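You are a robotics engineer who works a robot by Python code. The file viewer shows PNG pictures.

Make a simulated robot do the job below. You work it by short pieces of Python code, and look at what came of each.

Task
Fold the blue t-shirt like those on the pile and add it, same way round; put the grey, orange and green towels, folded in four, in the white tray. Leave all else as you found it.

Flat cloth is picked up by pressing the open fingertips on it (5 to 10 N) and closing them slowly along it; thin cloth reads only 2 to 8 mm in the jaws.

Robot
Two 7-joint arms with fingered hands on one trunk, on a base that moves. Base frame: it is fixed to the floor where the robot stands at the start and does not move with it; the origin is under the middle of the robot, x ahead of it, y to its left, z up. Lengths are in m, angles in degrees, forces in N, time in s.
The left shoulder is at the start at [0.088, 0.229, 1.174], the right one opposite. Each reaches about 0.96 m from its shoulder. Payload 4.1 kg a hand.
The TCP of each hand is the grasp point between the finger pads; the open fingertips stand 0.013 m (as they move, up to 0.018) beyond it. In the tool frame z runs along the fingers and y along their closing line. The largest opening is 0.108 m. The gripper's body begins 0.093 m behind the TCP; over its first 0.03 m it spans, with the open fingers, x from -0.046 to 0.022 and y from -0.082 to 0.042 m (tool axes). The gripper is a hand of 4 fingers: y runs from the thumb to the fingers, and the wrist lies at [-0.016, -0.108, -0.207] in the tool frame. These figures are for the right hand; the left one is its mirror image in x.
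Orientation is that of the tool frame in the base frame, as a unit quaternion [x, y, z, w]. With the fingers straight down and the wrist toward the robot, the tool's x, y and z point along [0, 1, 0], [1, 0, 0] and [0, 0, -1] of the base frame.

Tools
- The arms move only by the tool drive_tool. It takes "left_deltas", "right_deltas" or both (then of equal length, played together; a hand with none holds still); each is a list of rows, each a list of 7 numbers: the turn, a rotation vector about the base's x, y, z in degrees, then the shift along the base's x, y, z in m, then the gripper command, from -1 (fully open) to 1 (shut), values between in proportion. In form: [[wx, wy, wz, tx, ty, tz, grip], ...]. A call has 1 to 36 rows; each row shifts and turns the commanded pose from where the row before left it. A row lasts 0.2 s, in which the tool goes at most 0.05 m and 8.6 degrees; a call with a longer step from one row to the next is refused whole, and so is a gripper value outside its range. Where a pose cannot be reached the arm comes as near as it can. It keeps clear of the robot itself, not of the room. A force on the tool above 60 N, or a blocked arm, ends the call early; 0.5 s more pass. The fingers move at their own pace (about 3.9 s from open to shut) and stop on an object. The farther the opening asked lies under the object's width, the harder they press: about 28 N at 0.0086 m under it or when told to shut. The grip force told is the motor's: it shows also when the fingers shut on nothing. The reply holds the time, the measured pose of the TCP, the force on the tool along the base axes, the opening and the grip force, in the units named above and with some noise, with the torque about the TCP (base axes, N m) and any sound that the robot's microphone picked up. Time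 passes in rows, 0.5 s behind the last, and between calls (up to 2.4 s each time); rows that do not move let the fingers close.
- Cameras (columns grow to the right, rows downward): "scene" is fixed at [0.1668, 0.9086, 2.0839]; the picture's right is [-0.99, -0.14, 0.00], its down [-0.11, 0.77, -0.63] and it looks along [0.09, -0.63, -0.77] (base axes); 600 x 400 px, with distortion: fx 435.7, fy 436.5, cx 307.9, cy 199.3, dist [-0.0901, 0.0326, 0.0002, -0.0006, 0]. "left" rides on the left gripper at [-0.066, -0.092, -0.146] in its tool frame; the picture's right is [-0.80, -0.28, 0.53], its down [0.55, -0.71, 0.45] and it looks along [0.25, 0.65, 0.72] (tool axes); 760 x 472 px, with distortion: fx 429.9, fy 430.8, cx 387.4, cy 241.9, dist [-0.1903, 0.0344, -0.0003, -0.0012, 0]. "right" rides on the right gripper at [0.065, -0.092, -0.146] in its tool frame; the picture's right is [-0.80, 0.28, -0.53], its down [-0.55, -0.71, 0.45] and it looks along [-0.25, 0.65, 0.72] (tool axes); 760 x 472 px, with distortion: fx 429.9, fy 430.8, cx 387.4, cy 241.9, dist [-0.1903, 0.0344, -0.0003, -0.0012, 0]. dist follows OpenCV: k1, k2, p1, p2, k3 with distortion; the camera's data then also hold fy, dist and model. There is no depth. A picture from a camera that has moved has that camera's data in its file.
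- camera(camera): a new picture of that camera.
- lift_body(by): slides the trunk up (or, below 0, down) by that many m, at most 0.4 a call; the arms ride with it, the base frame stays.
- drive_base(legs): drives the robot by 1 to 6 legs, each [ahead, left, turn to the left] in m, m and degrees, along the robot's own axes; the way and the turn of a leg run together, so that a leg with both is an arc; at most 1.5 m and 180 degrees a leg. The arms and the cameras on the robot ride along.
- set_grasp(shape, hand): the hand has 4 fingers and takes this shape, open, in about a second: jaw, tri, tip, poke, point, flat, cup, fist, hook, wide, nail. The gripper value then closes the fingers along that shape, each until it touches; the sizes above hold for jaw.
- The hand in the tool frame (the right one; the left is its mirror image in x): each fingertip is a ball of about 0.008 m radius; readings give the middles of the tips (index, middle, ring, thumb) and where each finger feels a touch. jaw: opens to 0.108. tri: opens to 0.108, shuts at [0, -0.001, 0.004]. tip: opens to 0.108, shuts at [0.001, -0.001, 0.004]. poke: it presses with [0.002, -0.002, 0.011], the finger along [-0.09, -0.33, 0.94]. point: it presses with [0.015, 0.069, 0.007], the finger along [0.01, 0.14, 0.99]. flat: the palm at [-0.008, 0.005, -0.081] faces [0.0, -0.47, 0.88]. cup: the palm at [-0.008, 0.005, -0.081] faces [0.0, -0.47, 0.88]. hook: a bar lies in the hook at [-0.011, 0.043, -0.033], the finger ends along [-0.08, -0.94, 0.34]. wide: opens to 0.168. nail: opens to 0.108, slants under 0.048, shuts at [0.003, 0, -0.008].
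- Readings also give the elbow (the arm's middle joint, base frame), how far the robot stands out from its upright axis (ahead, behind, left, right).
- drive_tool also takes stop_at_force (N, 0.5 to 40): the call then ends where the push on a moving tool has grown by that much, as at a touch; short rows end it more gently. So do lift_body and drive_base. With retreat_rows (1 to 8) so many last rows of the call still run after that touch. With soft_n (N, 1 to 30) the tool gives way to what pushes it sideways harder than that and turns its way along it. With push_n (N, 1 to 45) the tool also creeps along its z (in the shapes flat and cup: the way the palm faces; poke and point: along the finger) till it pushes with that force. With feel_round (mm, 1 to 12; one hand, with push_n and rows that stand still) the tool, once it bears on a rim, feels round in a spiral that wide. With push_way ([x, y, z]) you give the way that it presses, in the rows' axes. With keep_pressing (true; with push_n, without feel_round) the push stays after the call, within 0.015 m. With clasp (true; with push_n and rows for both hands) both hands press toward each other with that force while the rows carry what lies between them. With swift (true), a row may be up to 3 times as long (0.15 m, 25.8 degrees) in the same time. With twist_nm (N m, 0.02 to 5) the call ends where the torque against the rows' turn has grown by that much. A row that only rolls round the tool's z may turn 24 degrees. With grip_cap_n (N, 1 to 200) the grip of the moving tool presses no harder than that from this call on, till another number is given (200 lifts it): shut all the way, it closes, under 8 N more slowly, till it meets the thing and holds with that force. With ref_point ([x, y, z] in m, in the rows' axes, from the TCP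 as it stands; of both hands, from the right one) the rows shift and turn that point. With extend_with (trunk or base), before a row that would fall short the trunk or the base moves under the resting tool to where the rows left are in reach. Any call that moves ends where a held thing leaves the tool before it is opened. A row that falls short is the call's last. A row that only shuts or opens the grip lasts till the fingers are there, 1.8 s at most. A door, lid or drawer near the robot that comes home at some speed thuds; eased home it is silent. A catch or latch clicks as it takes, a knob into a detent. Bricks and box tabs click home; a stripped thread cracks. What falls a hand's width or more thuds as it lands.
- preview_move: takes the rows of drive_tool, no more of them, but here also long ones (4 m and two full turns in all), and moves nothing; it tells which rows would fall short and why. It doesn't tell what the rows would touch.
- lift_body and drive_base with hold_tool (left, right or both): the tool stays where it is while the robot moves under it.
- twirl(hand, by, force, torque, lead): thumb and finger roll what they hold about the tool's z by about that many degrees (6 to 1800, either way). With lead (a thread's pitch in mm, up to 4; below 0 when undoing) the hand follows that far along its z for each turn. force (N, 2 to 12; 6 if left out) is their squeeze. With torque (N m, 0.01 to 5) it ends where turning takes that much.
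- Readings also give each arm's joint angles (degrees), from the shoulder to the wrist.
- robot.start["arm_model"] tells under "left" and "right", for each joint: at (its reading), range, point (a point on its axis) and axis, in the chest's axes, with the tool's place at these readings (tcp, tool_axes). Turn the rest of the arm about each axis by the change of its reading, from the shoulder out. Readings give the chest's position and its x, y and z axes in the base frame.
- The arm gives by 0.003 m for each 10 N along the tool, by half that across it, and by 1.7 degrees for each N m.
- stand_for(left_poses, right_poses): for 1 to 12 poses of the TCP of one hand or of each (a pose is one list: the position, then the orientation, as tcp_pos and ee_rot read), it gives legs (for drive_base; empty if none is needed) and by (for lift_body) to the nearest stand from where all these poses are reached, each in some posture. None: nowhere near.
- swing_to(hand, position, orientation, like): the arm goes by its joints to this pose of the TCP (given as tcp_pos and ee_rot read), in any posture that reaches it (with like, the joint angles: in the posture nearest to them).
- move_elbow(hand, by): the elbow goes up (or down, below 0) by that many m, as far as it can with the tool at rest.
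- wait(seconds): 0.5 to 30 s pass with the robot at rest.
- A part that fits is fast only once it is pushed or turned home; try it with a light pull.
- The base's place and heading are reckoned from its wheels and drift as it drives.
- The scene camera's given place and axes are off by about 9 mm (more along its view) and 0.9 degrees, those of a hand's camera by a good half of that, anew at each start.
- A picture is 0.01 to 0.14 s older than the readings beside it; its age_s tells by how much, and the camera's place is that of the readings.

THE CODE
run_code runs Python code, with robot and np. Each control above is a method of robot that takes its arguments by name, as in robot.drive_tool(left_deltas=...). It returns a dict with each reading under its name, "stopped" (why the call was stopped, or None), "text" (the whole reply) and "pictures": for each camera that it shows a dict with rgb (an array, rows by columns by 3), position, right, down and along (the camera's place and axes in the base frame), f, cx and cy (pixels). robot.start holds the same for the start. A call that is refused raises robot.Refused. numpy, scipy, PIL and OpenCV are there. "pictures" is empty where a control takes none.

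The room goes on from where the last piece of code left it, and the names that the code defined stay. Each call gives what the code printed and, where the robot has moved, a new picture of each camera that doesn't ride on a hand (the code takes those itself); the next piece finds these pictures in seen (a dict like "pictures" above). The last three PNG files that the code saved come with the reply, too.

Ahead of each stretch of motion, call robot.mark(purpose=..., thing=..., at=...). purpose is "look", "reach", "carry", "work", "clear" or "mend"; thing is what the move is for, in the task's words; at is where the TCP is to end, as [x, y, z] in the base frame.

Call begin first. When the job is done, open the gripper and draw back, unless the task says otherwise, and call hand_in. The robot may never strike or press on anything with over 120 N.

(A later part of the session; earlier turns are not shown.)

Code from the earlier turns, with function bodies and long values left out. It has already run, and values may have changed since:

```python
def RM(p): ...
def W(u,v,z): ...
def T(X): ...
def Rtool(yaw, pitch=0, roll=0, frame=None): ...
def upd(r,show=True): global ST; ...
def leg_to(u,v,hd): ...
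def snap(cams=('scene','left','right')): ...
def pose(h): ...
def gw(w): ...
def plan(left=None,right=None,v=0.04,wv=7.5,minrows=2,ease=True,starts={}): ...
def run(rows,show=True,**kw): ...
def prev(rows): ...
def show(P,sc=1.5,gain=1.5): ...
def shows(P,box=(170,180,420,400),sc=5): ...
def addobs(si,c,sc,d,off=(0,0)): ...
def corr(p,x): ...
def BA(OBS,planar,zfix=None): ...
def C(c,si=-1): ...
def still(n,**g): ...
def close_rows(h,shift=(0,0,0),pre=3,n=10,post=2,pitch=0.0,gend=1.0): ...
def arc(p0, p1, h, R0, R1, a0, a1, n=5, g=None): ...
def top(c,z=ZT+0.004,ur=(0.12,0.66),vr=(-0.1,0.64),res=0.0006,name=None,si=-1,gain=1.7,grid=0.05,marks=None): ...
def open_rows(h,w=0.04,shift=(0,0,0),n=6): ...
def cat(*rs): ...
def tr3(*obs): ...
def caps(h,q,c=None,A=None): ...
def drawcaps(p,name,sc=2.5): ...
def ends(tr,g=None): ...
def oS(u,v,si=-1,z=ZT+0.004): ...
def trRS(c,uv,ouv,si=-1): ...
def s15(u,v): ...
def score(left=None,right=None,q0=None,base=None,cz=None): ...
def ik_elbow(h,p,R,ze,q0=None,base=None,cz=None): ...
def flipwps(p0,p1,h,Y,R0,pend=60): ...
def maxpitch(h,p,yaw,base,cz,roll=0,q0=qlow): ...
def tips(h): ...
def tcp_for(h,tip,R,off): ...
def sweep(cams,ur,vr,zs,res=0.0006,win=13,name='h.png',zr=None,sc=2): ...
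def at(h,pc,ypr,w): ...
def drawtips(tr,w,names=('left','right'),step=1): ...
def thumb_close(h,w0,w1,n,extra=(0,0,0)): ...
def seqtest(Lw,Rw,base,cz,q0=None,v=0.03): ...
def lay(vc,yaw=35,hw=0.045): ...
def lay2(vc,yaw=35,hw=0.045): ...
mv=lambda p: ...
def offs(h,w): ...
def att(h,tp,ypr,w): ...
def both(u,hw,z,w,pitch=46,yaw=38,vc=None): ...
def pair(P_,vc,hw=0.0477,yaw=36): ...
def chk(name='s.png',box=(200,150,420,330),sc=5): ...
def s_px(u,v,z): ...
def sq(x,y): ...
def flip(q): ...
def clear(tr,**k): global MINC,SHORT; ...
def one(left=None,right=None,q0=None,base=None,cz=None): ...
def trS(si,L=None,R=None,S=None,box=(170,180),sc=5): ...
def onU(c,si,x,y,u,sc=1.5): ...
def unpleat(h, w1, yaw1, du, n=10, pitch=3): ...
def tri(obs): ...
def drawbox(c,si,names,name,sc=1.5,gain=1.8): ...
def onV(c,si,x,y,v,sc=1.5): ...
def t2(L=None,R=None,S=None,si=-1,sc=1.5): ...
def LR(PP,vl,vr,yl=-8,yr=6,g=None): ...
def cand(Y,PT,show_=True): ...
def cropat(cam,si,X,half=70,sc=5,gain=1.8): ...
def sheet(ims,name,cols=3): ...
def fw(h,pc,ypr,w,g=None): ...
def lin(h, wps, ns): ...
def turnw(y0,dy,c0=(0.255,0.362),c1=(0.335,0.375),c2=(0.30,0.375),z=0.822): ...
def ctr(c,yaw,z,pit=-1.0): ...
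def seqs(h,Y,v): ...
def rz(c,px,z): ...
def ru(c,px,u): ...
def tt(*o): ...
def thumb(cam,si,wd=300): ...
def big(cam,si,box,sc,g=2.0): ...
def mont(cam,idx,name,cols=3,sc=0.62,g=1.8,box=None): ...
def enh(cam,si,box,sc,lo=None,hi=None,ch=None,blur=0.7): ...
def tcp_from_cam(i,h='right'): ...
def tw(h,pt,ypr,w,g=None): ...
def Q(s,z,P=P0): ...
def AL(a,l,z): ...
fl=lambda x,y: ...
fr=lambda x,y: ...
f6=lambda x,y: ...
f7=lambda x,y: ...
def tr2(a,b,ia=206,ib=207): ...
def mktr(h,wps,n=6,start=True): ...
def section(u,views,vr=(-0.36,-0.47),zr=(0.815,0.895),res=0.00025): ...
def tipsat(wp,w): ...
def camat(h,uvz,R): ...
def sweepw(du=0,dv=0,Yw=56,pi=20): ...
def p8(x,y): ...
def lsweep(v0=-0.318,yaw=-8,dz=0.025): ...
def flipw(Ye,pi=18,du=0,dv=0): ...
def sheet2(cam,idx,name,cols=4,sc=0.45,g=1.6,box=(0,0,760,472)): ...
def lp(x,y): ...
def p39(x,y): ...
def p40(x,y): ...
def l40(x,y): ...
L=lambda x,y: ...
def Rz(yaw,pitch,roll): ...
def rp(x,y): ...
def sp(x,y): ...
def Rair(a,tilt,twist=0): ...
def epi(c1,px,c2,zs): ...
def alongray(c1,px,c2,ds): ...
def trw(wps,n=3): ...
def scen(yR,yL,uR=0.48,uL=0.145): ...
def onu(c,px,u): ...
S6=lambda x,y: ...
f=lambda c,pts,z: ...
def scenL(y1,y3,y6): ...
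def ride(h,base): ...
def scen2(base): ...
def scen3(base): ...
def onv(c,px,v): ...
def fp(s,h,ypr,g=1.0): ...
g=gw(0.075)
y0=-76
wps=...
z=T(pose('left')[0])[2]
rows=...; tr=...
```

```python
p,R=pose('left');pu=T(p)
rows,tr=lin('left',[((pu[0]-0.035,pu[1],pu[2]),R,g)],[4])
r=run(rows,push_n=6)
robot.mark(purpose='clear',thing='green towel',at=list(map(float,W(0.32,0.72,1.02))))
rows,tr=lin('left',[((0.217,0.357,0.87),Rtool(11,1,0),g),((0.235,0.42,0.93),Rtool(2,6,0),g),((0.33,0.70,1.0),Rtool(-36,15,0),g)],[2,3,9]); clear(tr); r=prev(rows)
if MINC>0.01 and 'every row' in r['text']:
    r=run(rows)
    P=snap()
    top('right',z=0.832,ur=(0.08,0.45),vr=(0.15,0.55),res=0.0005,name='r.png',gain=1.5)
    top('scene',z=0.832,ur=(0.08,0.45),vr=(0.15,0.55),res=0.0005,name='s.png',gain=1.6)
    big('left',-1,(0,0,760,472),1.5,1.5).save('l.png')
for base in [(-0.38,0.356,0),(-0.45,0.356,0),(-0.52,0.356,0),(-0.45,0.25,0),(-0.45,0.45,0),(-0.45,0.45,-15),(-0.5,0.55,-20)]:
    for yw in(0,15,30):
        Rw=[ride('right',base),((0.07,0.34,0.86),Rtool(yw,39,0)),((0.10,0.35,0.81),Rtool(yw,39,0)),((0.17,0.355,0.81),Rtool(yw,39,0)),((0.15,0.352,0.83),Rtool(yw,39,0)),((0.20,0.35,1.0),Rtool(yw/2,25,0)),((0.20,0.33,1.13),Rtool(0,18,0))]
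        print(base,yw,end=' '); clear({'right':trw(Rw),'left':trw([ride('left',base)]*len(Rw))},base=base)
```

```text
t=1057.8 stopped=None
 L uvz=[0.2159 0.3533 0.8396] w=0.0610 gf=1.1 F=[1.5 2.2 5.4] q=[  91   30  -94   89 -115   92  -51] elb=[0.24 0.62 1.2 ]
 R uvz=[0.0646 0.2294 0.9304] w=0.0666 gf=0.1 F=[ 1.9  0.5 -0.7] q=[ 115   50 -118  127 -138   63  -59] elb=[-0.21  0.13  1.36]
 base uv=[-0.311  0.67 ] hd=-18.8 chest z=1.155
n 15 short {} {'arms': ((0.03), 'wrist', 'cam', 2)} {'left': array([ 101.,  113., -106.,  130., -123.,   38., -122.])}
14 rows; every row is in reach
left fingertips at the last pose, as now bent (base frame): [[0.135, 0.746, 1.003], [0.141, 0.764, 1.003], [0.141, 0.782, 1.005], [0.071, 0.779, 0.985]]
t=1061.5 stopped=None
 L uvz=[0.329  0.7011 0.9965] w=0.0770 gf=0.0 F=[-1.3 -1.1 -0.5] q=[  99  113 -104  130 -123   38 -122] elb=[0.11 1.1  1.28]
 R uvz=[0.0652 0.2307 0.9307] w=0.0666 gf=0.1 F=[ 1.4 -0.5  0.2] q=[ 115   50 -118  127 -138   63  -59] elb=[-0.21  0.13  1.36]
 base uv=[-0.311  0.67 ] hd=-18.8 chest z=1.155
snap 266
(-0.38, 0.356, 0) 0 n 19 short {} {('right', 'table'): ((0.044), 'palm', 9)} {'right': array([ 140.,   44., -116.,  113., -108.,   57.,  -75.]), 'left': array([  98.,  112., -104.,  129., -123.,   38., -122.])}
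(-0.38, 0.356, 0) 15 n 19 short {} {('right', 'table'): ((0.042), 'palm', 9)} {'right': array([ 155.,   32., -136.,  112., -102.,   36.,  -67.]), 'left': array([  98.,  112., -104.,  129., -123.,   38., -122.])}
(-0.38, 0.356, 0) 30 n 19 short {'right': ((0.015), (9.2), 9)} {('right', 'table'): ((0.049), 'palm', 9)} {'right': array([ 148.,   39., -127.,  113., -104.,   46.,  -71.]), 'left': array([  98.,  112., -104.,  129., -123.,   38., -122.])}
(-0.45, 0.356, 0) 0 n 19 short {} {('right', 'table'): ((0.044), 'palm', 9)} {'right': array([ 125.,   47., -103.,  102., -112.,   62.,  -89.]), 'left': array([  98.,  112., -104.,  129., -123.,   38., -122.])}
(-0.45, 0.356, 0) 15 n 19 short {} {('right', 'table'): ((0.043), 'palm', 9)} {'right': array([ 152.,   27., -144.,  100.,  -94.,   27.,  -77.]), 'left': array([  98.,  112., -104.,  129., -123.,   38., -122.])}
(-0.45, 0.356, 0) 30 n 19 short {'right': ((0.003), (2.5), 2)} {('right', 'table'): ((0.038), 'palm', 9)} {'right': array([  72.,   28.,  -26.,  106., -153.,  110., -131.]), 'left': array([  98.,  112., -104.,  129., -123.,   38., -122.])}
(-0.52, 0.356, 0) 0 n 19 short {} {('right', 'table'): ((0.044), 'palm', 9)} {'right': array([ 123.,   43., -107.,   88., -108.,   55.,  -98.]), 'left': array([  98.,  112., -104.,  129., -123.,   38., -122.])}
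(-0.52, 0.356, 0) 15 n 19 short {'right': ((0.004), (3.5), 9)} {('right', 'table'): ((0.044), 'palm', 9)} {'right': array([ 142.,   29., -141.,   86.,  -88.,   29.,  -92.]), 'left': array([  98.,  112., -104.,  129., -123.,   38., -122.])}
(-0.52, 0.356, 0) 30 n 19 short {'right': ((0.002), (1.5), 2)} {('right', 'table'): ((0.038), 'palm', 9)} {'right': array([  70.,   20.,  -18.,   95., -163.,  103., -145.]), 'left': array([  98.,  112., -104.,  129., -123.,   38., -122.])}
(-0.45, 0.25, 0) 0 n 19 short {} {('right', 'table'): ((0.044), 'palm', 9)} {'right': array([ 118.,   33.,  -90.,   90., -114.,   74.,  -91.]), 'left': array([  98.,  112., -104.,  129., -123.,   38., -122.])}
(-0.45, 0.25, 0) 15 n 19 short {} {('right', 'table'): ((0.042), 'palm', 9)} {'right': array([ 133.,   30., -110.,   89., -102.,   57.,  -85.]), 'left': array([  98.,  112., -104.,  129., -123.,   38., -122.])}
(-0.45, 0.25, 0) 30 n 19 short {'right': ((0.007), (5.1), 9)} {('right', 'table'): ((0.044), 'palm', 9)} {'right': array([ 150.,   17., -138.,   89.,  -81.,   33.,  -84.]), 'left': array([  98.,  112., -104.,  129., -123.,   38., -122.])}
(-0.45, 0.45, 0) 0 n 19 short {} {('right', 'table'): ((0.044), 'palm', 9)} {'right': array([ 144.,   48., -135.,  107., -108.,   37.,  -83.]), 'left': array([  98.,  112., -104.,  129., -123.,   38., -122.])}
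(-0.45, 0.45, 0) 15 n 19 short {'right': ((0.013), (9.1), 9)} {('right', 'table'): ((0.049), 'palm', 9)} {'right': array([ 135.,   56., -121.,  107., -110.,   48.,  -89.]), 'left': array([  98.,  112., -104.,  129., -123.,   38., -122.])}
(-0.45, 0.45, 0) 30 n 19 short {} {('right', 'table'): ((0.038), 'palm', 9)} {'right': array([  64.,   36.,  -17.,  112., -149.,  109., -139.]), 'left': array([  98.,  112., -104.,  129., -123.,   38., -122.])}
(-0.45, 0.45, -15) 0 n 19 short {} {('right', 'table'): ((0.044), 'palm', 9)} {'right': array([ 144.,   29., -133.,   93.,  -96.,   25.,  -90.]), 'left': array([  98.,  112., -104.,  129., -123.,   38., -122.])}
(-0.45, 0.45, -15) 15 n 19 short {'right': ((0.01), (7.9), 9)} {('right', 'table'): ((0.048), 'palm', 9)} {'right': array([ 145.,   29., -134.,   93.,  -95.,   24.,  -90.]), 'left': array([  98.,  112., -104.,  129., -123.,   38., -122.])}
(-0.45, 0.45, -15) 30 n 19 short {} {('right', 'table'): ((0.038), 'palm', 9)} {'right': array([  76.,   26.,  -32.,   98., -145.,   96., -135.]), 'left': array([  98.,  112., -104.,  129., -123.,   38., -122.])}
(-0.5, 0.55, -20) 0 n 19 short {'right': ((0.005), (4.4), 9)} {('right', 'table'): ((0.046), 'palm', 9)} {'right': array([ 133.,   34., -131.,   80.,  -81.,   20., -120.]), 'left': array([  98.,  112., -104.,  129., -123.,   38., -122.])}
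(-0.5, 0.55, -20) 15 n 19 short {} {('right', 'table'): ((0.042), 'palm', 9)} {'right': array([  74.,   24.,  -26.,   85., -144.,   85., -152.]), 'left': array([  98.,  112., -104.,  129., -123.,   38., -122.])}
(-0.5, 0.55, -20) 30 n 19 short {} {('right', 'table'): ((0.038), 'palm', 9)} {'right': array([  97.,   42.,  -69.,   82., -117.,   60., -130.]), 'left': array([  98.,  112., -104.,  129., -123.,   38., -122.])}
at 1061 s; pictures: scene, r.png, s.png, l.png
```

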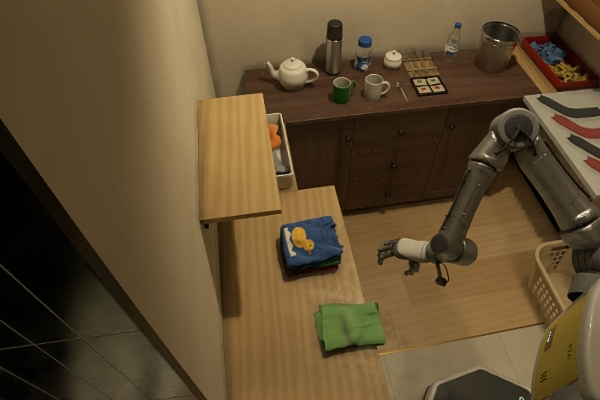

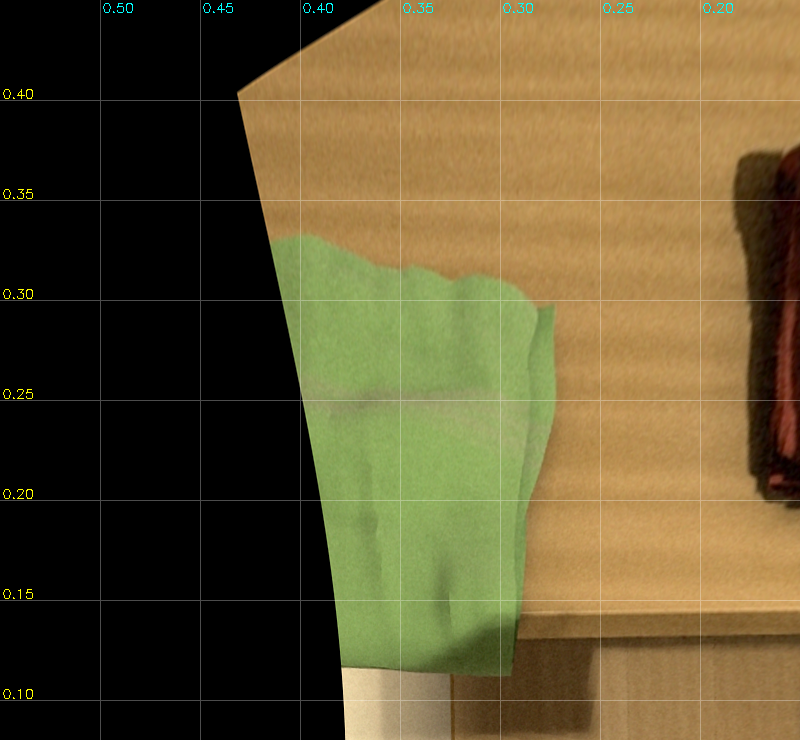

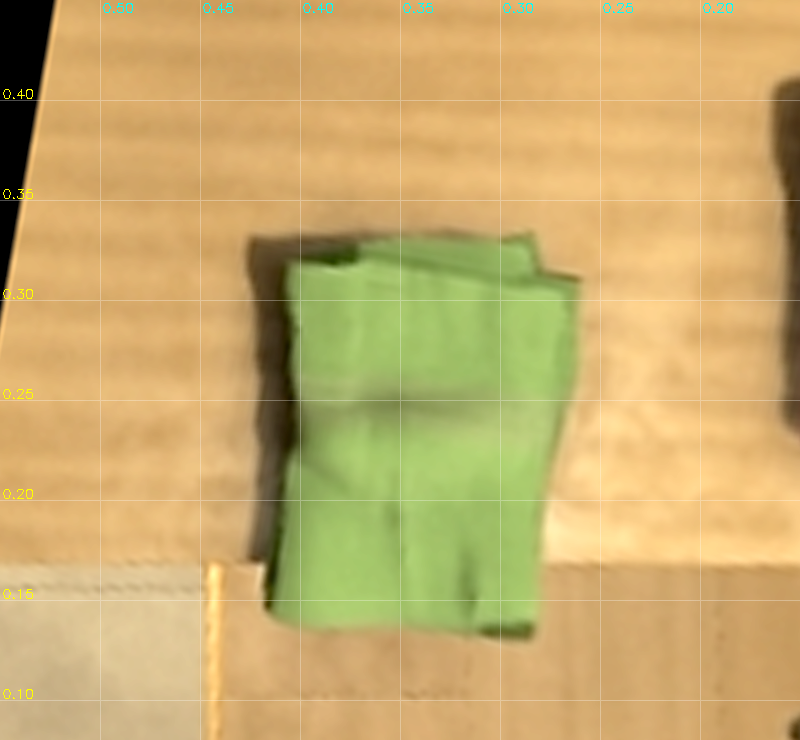

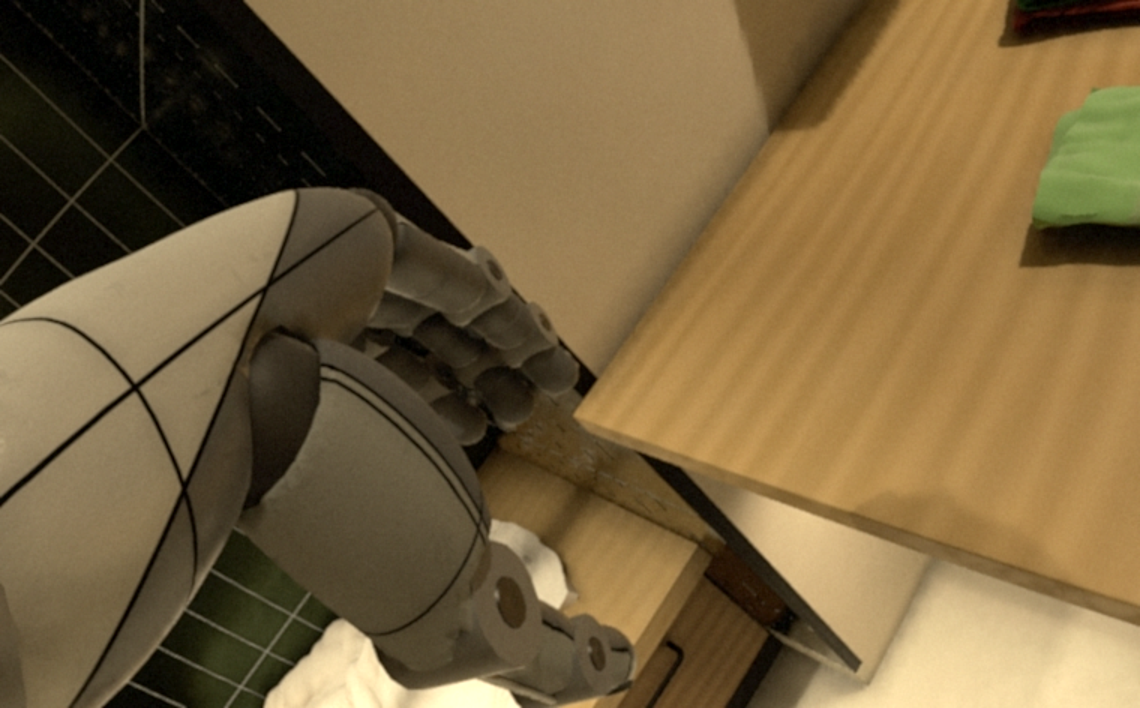

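```python
cS=C('scene',-1)
big('scene',-1,(400,80,600,400),3,1.3).save('a.png')
print('basket floor',[rz(cS,p,0.0).round(2) for p in [(530,292),(550,320)]],'rim',[rz(cS,p,0.35).round(2) for p in [(535,247),(560,240),(562,310)]])
print('white table',[rz(cS,p,0.75).round(2) for p in [(524,97),(597,180)]])
print([ride(h,(-0.42,0.25,0))[0].round(3) for h in('left','right')])
```

```text
basket floor [array([-0.9 ,  0.02,  0.  ]), array([-0.93,  0.18,  0.  ])] rim [array([-0.81, -0.06,  0.35]), array([-0.95, -0.08,  0.35]), array([-0.78,  0.26,  0.35])]
white table [array([-0.9 , -0.68,  0.75]), array([-0.95, -0.12,  0.75])]
[array([0.076, 0.655, 0.996]), array([0.143, 0.12 , 0.931])]
at 1061 s; pictures: a.png
```

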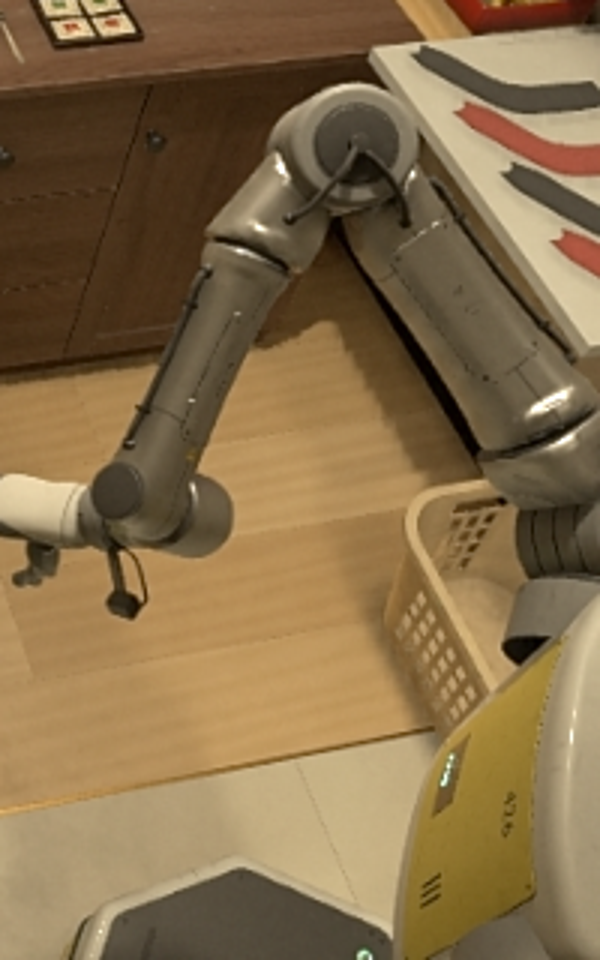

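```python
b=(-0.385,0.32,0)
print([ride(h,b)[0].round(3) for h in('left','right')])
robot.mark(purpose='reach',thing='green towel',at=list(map(float,W(0.15,0.36,0.83))))
leg=leg_to(b[0],b[1],17.0); print(leg)
r=robot.drive_base(legs=[leg]); upd(r)
P=snap()
top('right',z=0.832,ur=(0.08,0.45),vr=(0.1,0.55),res=0.0005,name='r.png',gain=1.5)
top('left',z=0.832,ur=(0.08,0.45),vr=(0.1,0.65),res=0.0005,name='s.png',gain=1.5)
big('left',-1,(0,0,760,472),1.5,1.5).save('l.png')
```

```text
[array([0.111, 0.725, 0.996]), array([0.178, 0.19 , 0.931])]
[0.04141788581843555, -0.3610396464819913, 35.8]
t=1063.9 stopped=None
 L uvz=[0.1096 0.7468 0.9959] w=0.0770 gf=0.0 F=[-1.5 -0.3 -2.7] q=[  99  113 -104  131 -123   39 -122] elb=[-0.31  0.93  1.28]
 R uvz=[0.1888 0.2136 0.9306] w=0.0666 gf=0.0 F=[-0.2 -0.4  0.7] q=[ 115   50 -118  127 -138   63  -59] elb=[ 0.03 -0.03  1.36]
 base uv=[-0.374  0.325] hd=19.2 chest z=1.155
snap 267
at 1064 s; pictures: scene, r.png, s.png, l.png
```

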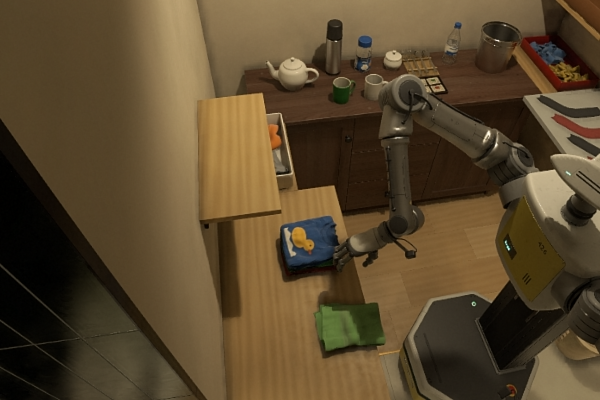

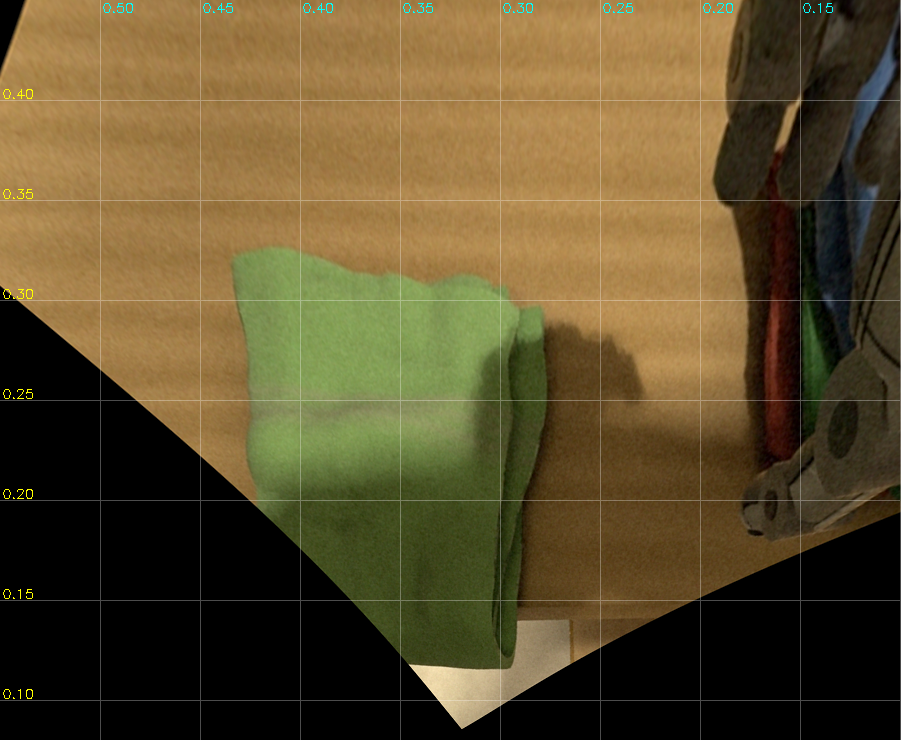

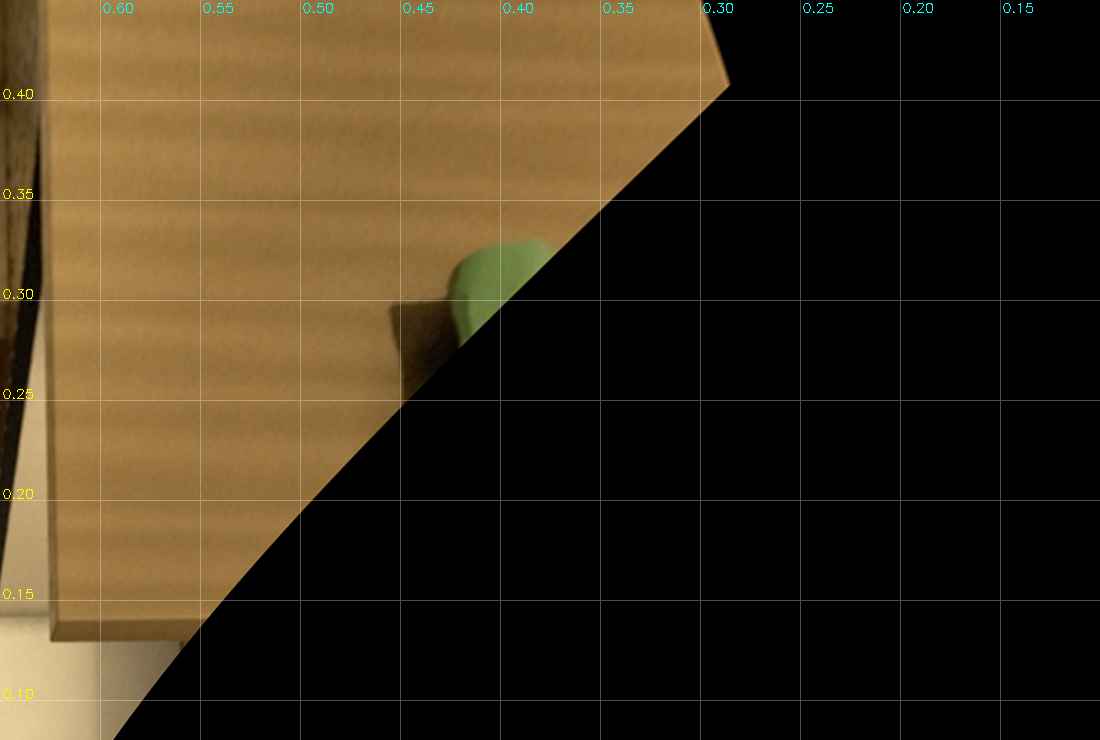

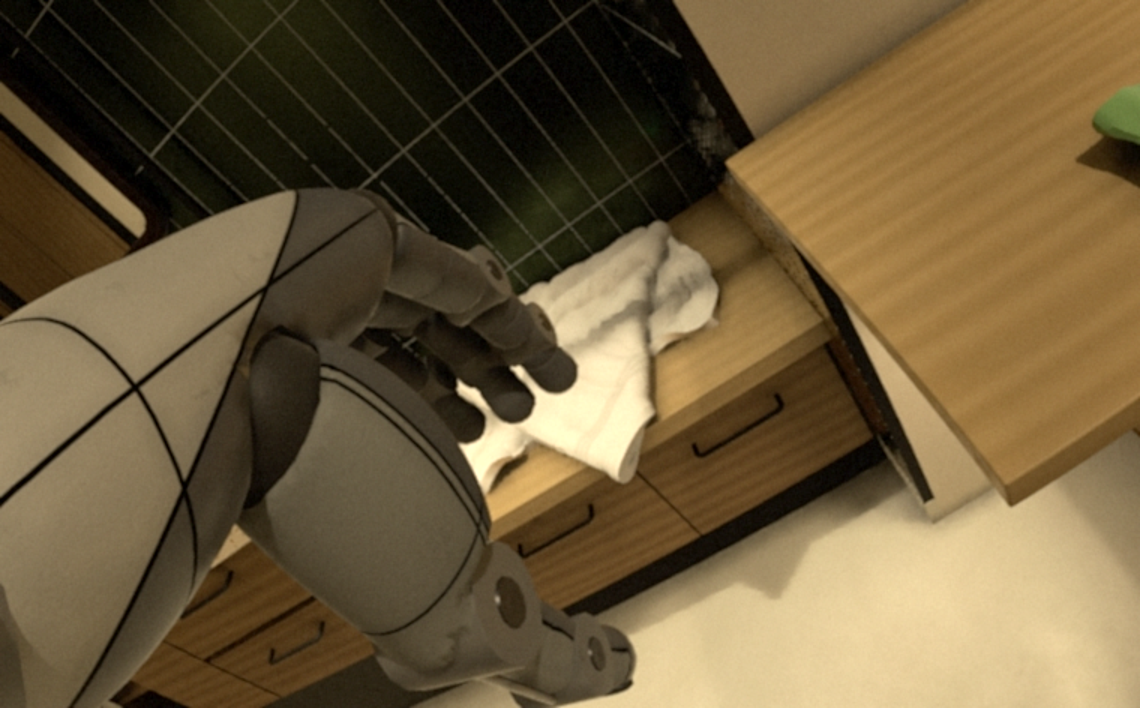

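```python
Y=(0,39,0)
wps=[((0.14,0.30,0.915),Rtool(0,22,0),gw(0.085)),tw('right',(0.07,0.36,0.83),(0,35,0),0.09),tw('right',(0.085,0.362,0.788),Y,0.09),tw('right',(0.141,0.362,0.789),Y,0.09),tw('right',(0.142,0.362,0.806),Y,0.06)]
end=[tw('right',(0.144,0.362,0.823),Y,0.035),tw('right',(0.153,0.362,0.825),Y,0.012),((0.160,0.365,0.834),Rtool(*Y),1.0),((0.20,0.36,1.0),Rtool(0,25,0),1.0),((0.20,0.35,1.13),Rtool(0,18,0),1.0)]
rows,tr=lin('right',wps+end,[4,4,3,4,4,3,3,2,5,4]); clear(tr); r=prev(rows)
if MINC>0.01 and 'every row' in r['text']:
    robot.mark(purpose='reach',thing='green towel',at=list(map(float,W(0.16,0.365,0.834))))
    rows,tr=lin('right',wps,[4,4,3,5,5])
    r=run(rows,grip_cap_n=18)
    P=snap()
    big('right',-1,(100,150,600,472),2.4,1.7).save('r.png')
    big('scene',-1,(300,280,420,380),9,1.6).save('a.png')
    print([t.round(3) for t in tips('right')])
```

```text
n 37 short {} {('right', 'table'): ((0.053), 'palm', 15)} {'right': array([ 127.,   44.,  -97.,  111., -111.,   73.,  -78.])}
36 rows; every row is in reach
right fingertips at the last pose, as now bent (base frame): [[0.122, 0.414, 1.139], [0.127, 0.397, 1.139], [0.133, 0.378, 1.143], [0.049, 0.377, 1.115]]
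t=1068.4 stopped=stopped in row 21 (right hand): the held thing left the tool; the commanded pose is now the measured one
 L uvz=[0.1098 0.7452 0.9965] w=0.0770 gf=0.1 F=[-0.4 -0.6 -1.1] q=[  99  113 -104  131 -123   39 -122] elb=[-0.31  0.93  1.28]
 R uvz=[0.1701 0.3638 0.8313] w=0.0608 gf=0.1 F=[1.4 0.  0.8] q=[ 105    3 -123  113 -149  102  -26] elb=[0.07 0.25 1.22]
 base uv=[-0.374  0.325] hd=19.2 chest z=1.155
snap 268
[array([0.203, 0.372, 0.851]), array([0.202, 0.354, 0.853]), array([0.2  , 0.336, 0.855]), array([0.142, 0.359, 0.805])]
at 1068 s; pictures: scene, r.png, a.png
```

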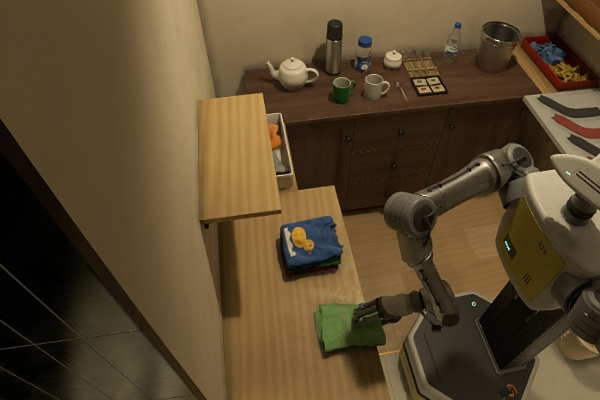

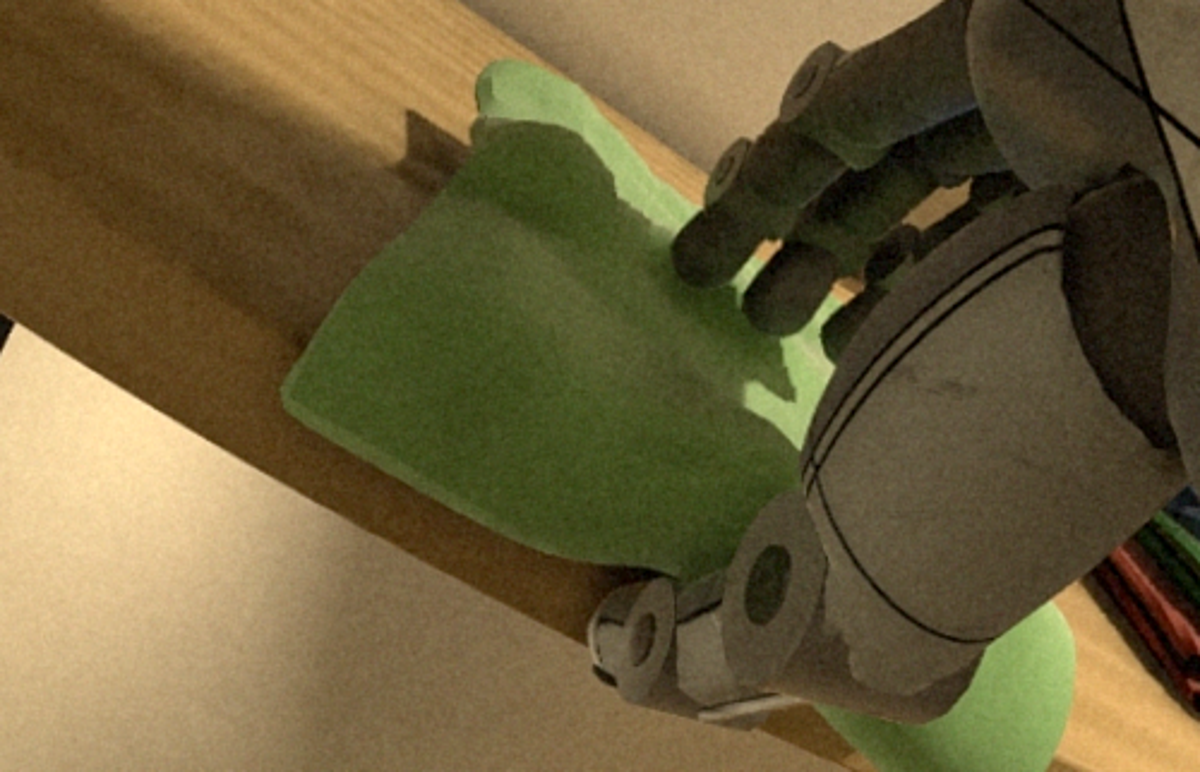

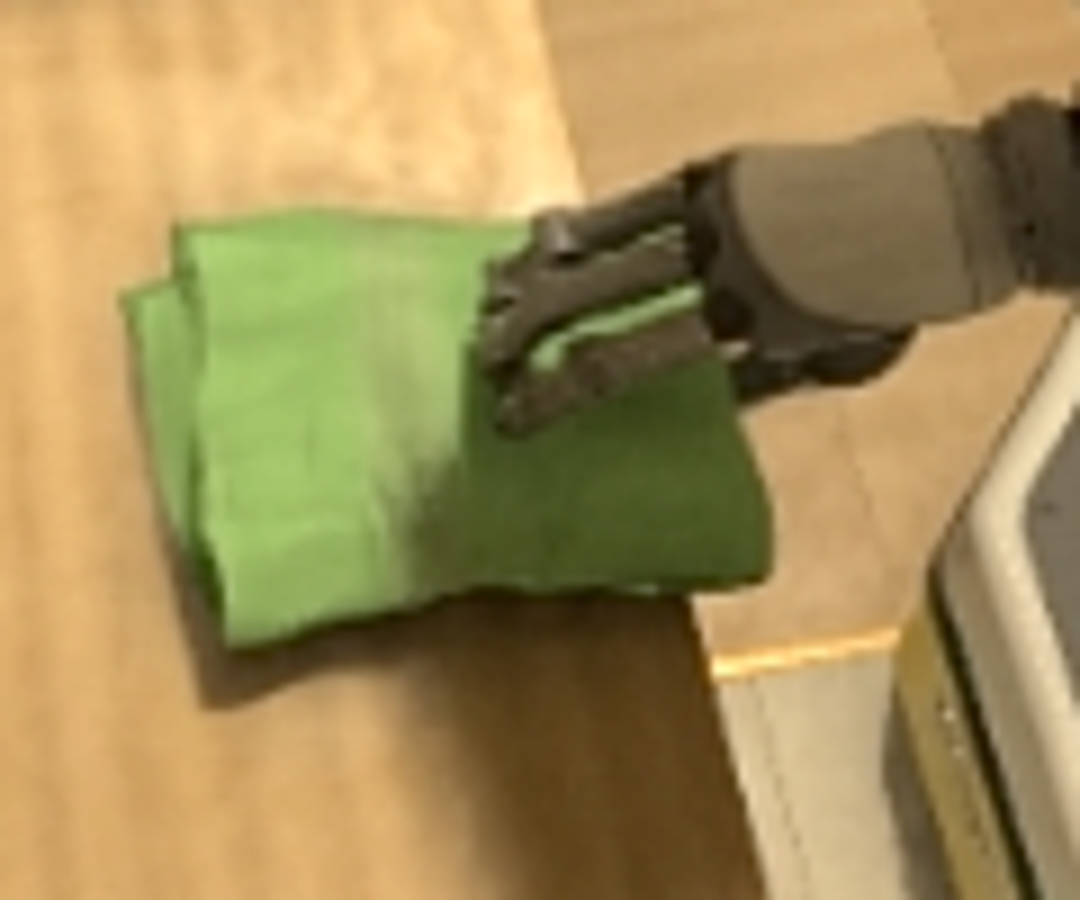

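```python
end=[tw('right',(0.144,0.361,0.821),Y,0.035),tw('right',(0.152,0.361,0.824),Y,0.014),((0.160,0.364,0.834),Rtool(*Y),1.0),((0.160,0.364,0.834),Rtool(*Y),1.0)]
rows,tr=lin('right',end,[5,4,3,3]); r=prev(rows)
if 'every row' in r['text']:
    r=run(rows,grip_cap_n=18)
    P=snap()
    big('right',-1,(100,150,600,472),2.4,1.7).save('r.png')
    big('scene',-1,(300,280,420,380),9,1.6).save('a.png')
    print([t.round(3) for t in tips('right')])
```

```text
15 rows; every row is in reach
right fingertips at the last pose, as now bent (base frame): [[0.071, 0.413, 0.854], [0.076, 0.395, 0.854], [0.079, 0.377, 0.858], [0.017, 0.383, 0.807]]
t=1073.1 stopped=None
 L uvz=[0.1097 0.7452 0.9965] w=0.0770 gf=0.0 F=[-0.3 -0.5 -1.1] q=[  99  113 -104  131 -123   39 -122] elb=[-0.31  0.93  1.28]
 R uvz=[0.1597 0.3641 0.8342] w=0.0157 gf=18.3 F=[1.1 2.4 2.6] q=[ 106    2 -123  114 -148  104  -25] elb=[0.07 0.25 1.22]
 base uv=[-0.374  0.325] hd=19.2 chest z=1.155
snap 269
[array([0.174, 0.372, 0.841]), array([0.174, 0.355, 0.841]), array([0.17 , 0.337, 0.842]), array([0.154, 0.365, 0.828])]
at 1073 s; pictures: scene, r.png, a.png
```

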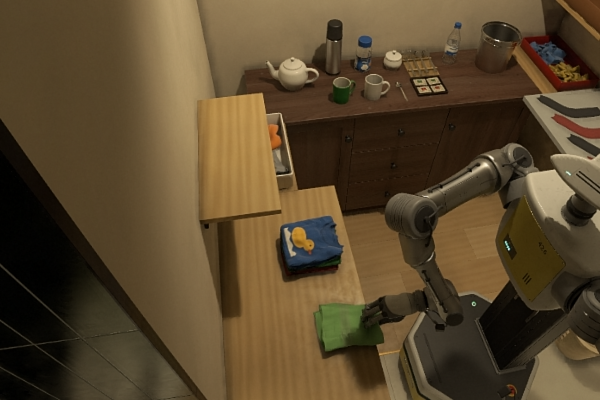

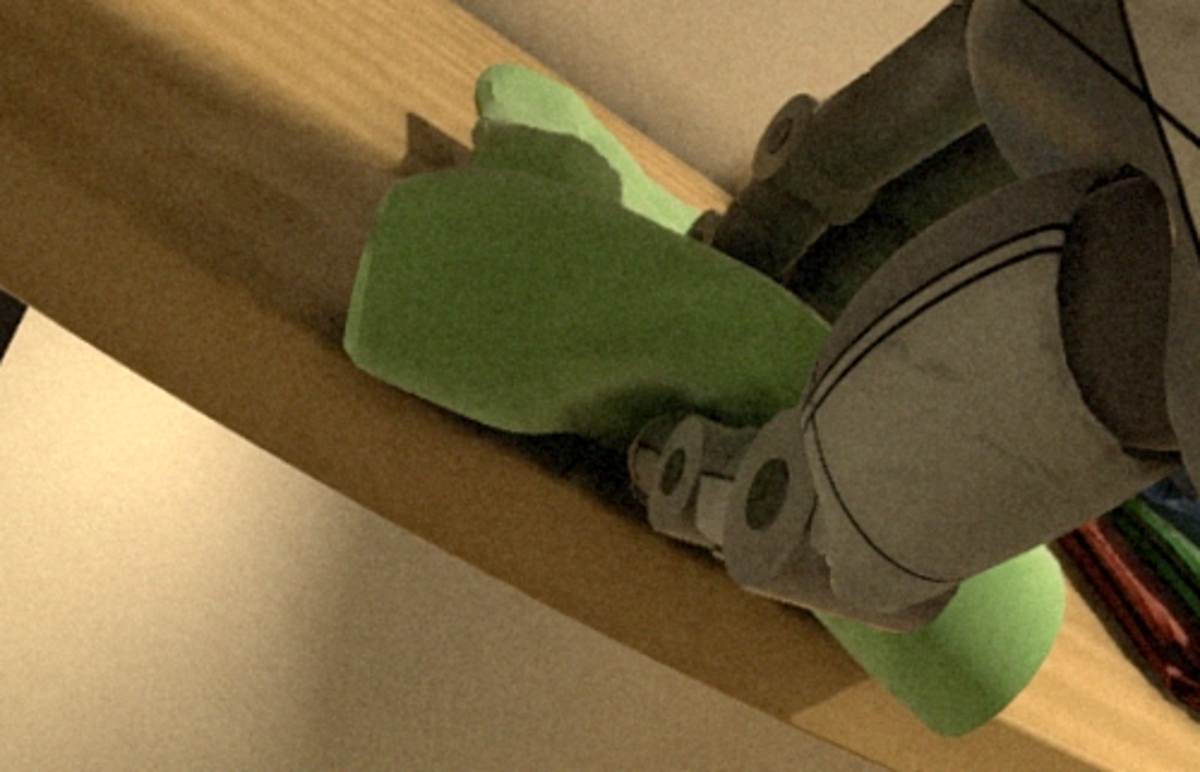

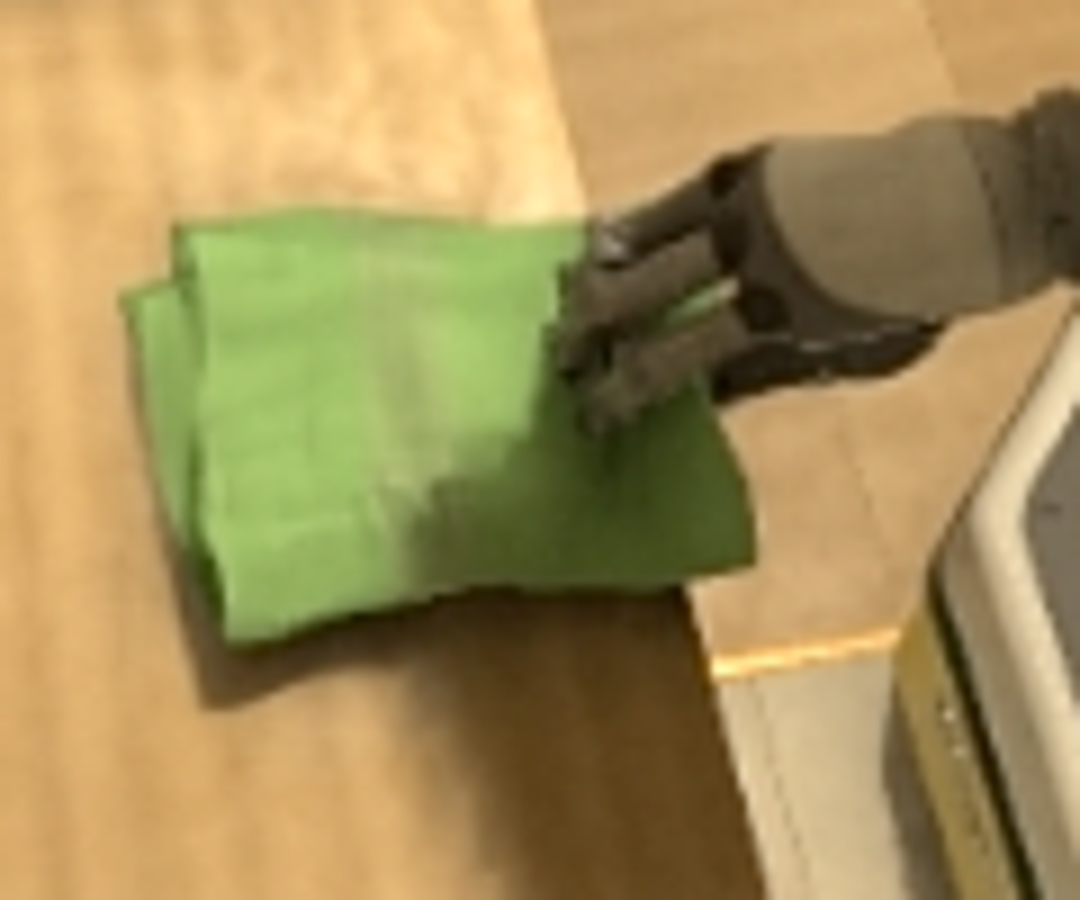

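```python
wps=[((0.185,0.364,0.90),Rtool(0,35,0),1.0),((0.23,0.355,1.0),Rtool(0,28,0),1.0),((0.225,0.28,1.09),Rtool(0,21,0),1.0),((0.18,0.085,1.11),Rtool(1,18,0),1.0)]
rows,tr=lin('right',wps,[4,5,5,8]); clear(tr); r=prev(rows)
if MINC>0.01 and 'every row' in r['text']:
    robot.mark(purpose='carry',thing='green towel',at=list(map(float,W(0.51,-0.303,0.88))))
    r=run(rows,grip_cap_n=18)
    P=snap()
    big('right',-1,(0,0,760,472),1.5,1.7).save('r.png')
    big('scene',-1,(290,170,430,330),6,1.6).save('a.png')
    print([ride(h,(-0.304,-0.046,0))[0].round(3) for h in('left','right')])
```

```text
n 23 short {} {} {'right': array([ 146.,   82., -135.,  129., -119.,   47.,  -93.])}
22 rows; every row is in reach
right fingertips at the last pose, as now bent (base frame): [[0.158, 0.148, 1.11], [0.165, 0.131, 1.11], [0.167, 0.113, 1.112], [0.139, 0.134, 1.106]]
t=1078.2 stopped=None
 L uvz=[0.1101 0.7449 0.9964] w=0.0770 gf=0.1 F=[-0.5  0.  -1.2] q=[  99  113 -104  130 -123   39 -122] elb=[-0.31  0.93  1.28]
 R uvz=[0.1801 0.085  1.1098] w=0.0112 gf=17.8 F=[ 0.4  1.7 -1.9] q=[ 137   87 -122  130 -118   53  -98] elb=[-0.16 -0.2   1.39]
 base uv=[-0.374  0.325] hd=19.2 chest z=1.155
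snap 270
[array([0.191, 0.36 , 0.996]), array([ 0.243, -0.301,  1.11 ])]
at 1078 s; pictures: scene, r.png, a.png
```

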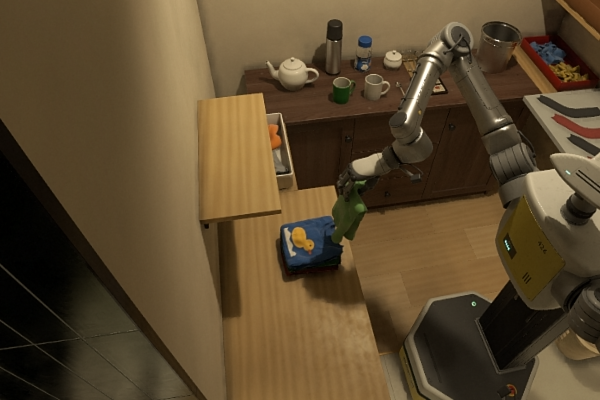

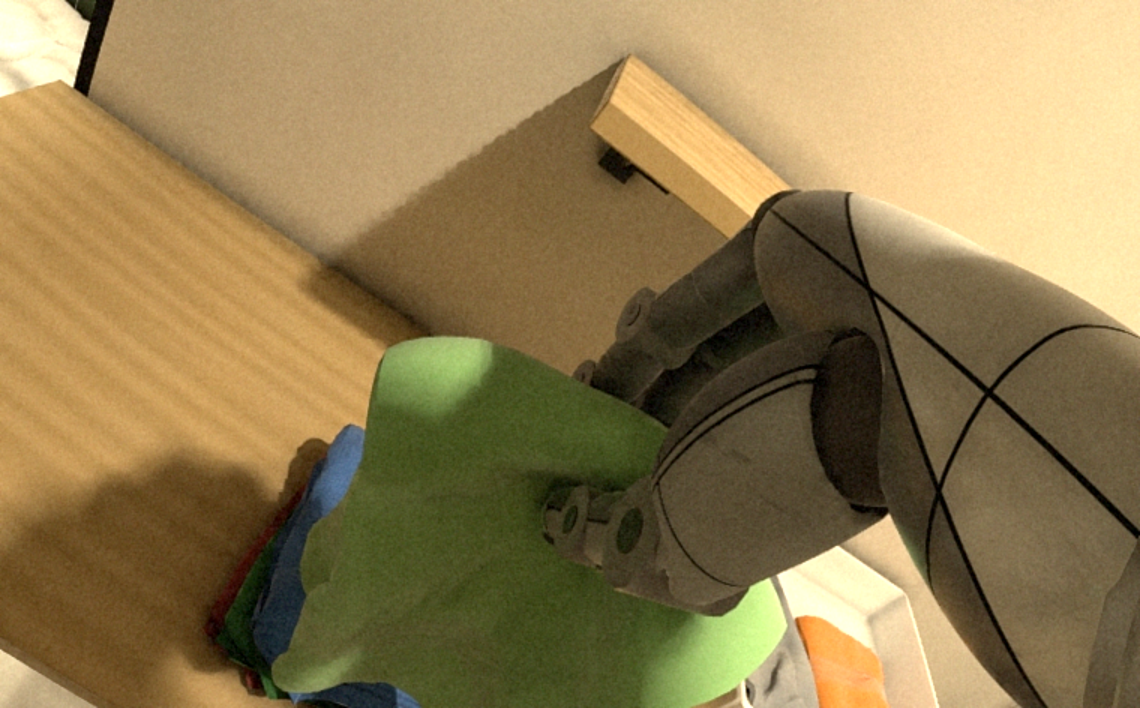

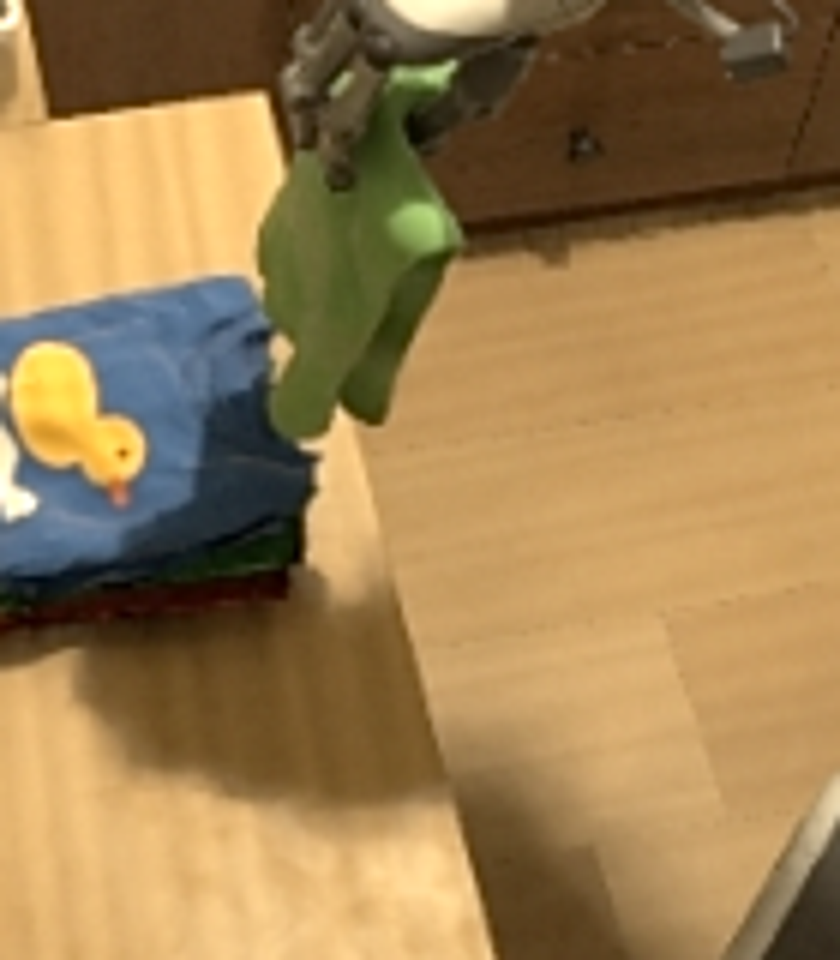

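```python
leg=leg_to(-0.304,-0.046,17.6); print(leg)
r=robot.drive_base(legs=[leg]); upd(r)
P=snap()
big('right',-1,(0,0,760,472),1.5,1.7).save('r.png')
big('left',-1,(0,0,760,472),1.5,1.7).save('l.png')
big('scene',-1,(250,60,390,220),6,1.6).save('a.png')
```

```text
[0.06443899539088535, -0.3719328196802855, -1.5999999999999979]
t=1083.9 stopped=None
 L uvz=[0.1913 0.3552 0.9966] w=0.0770 gf=0.0 F=[ 0.9  0.9 -1.5] q=[  99  113 -104  130 -123   39 -122] elb=[-0.22  0.55  1.28]
 R uvz=[ 0.243 -0.306  1.11 ] w=0.0112 gf=17.7 F=[1.2 0.7 0.5] q=[ 137   87 -122  130 -118   53  -98] elb=[-0.1  -0.58  1.39]
 base uv=[-0.307 -0.048] hd=17.5 chest z=1.155
snap 271
at 1084 s; pictures: scene, r.png, l.png, a.png
```

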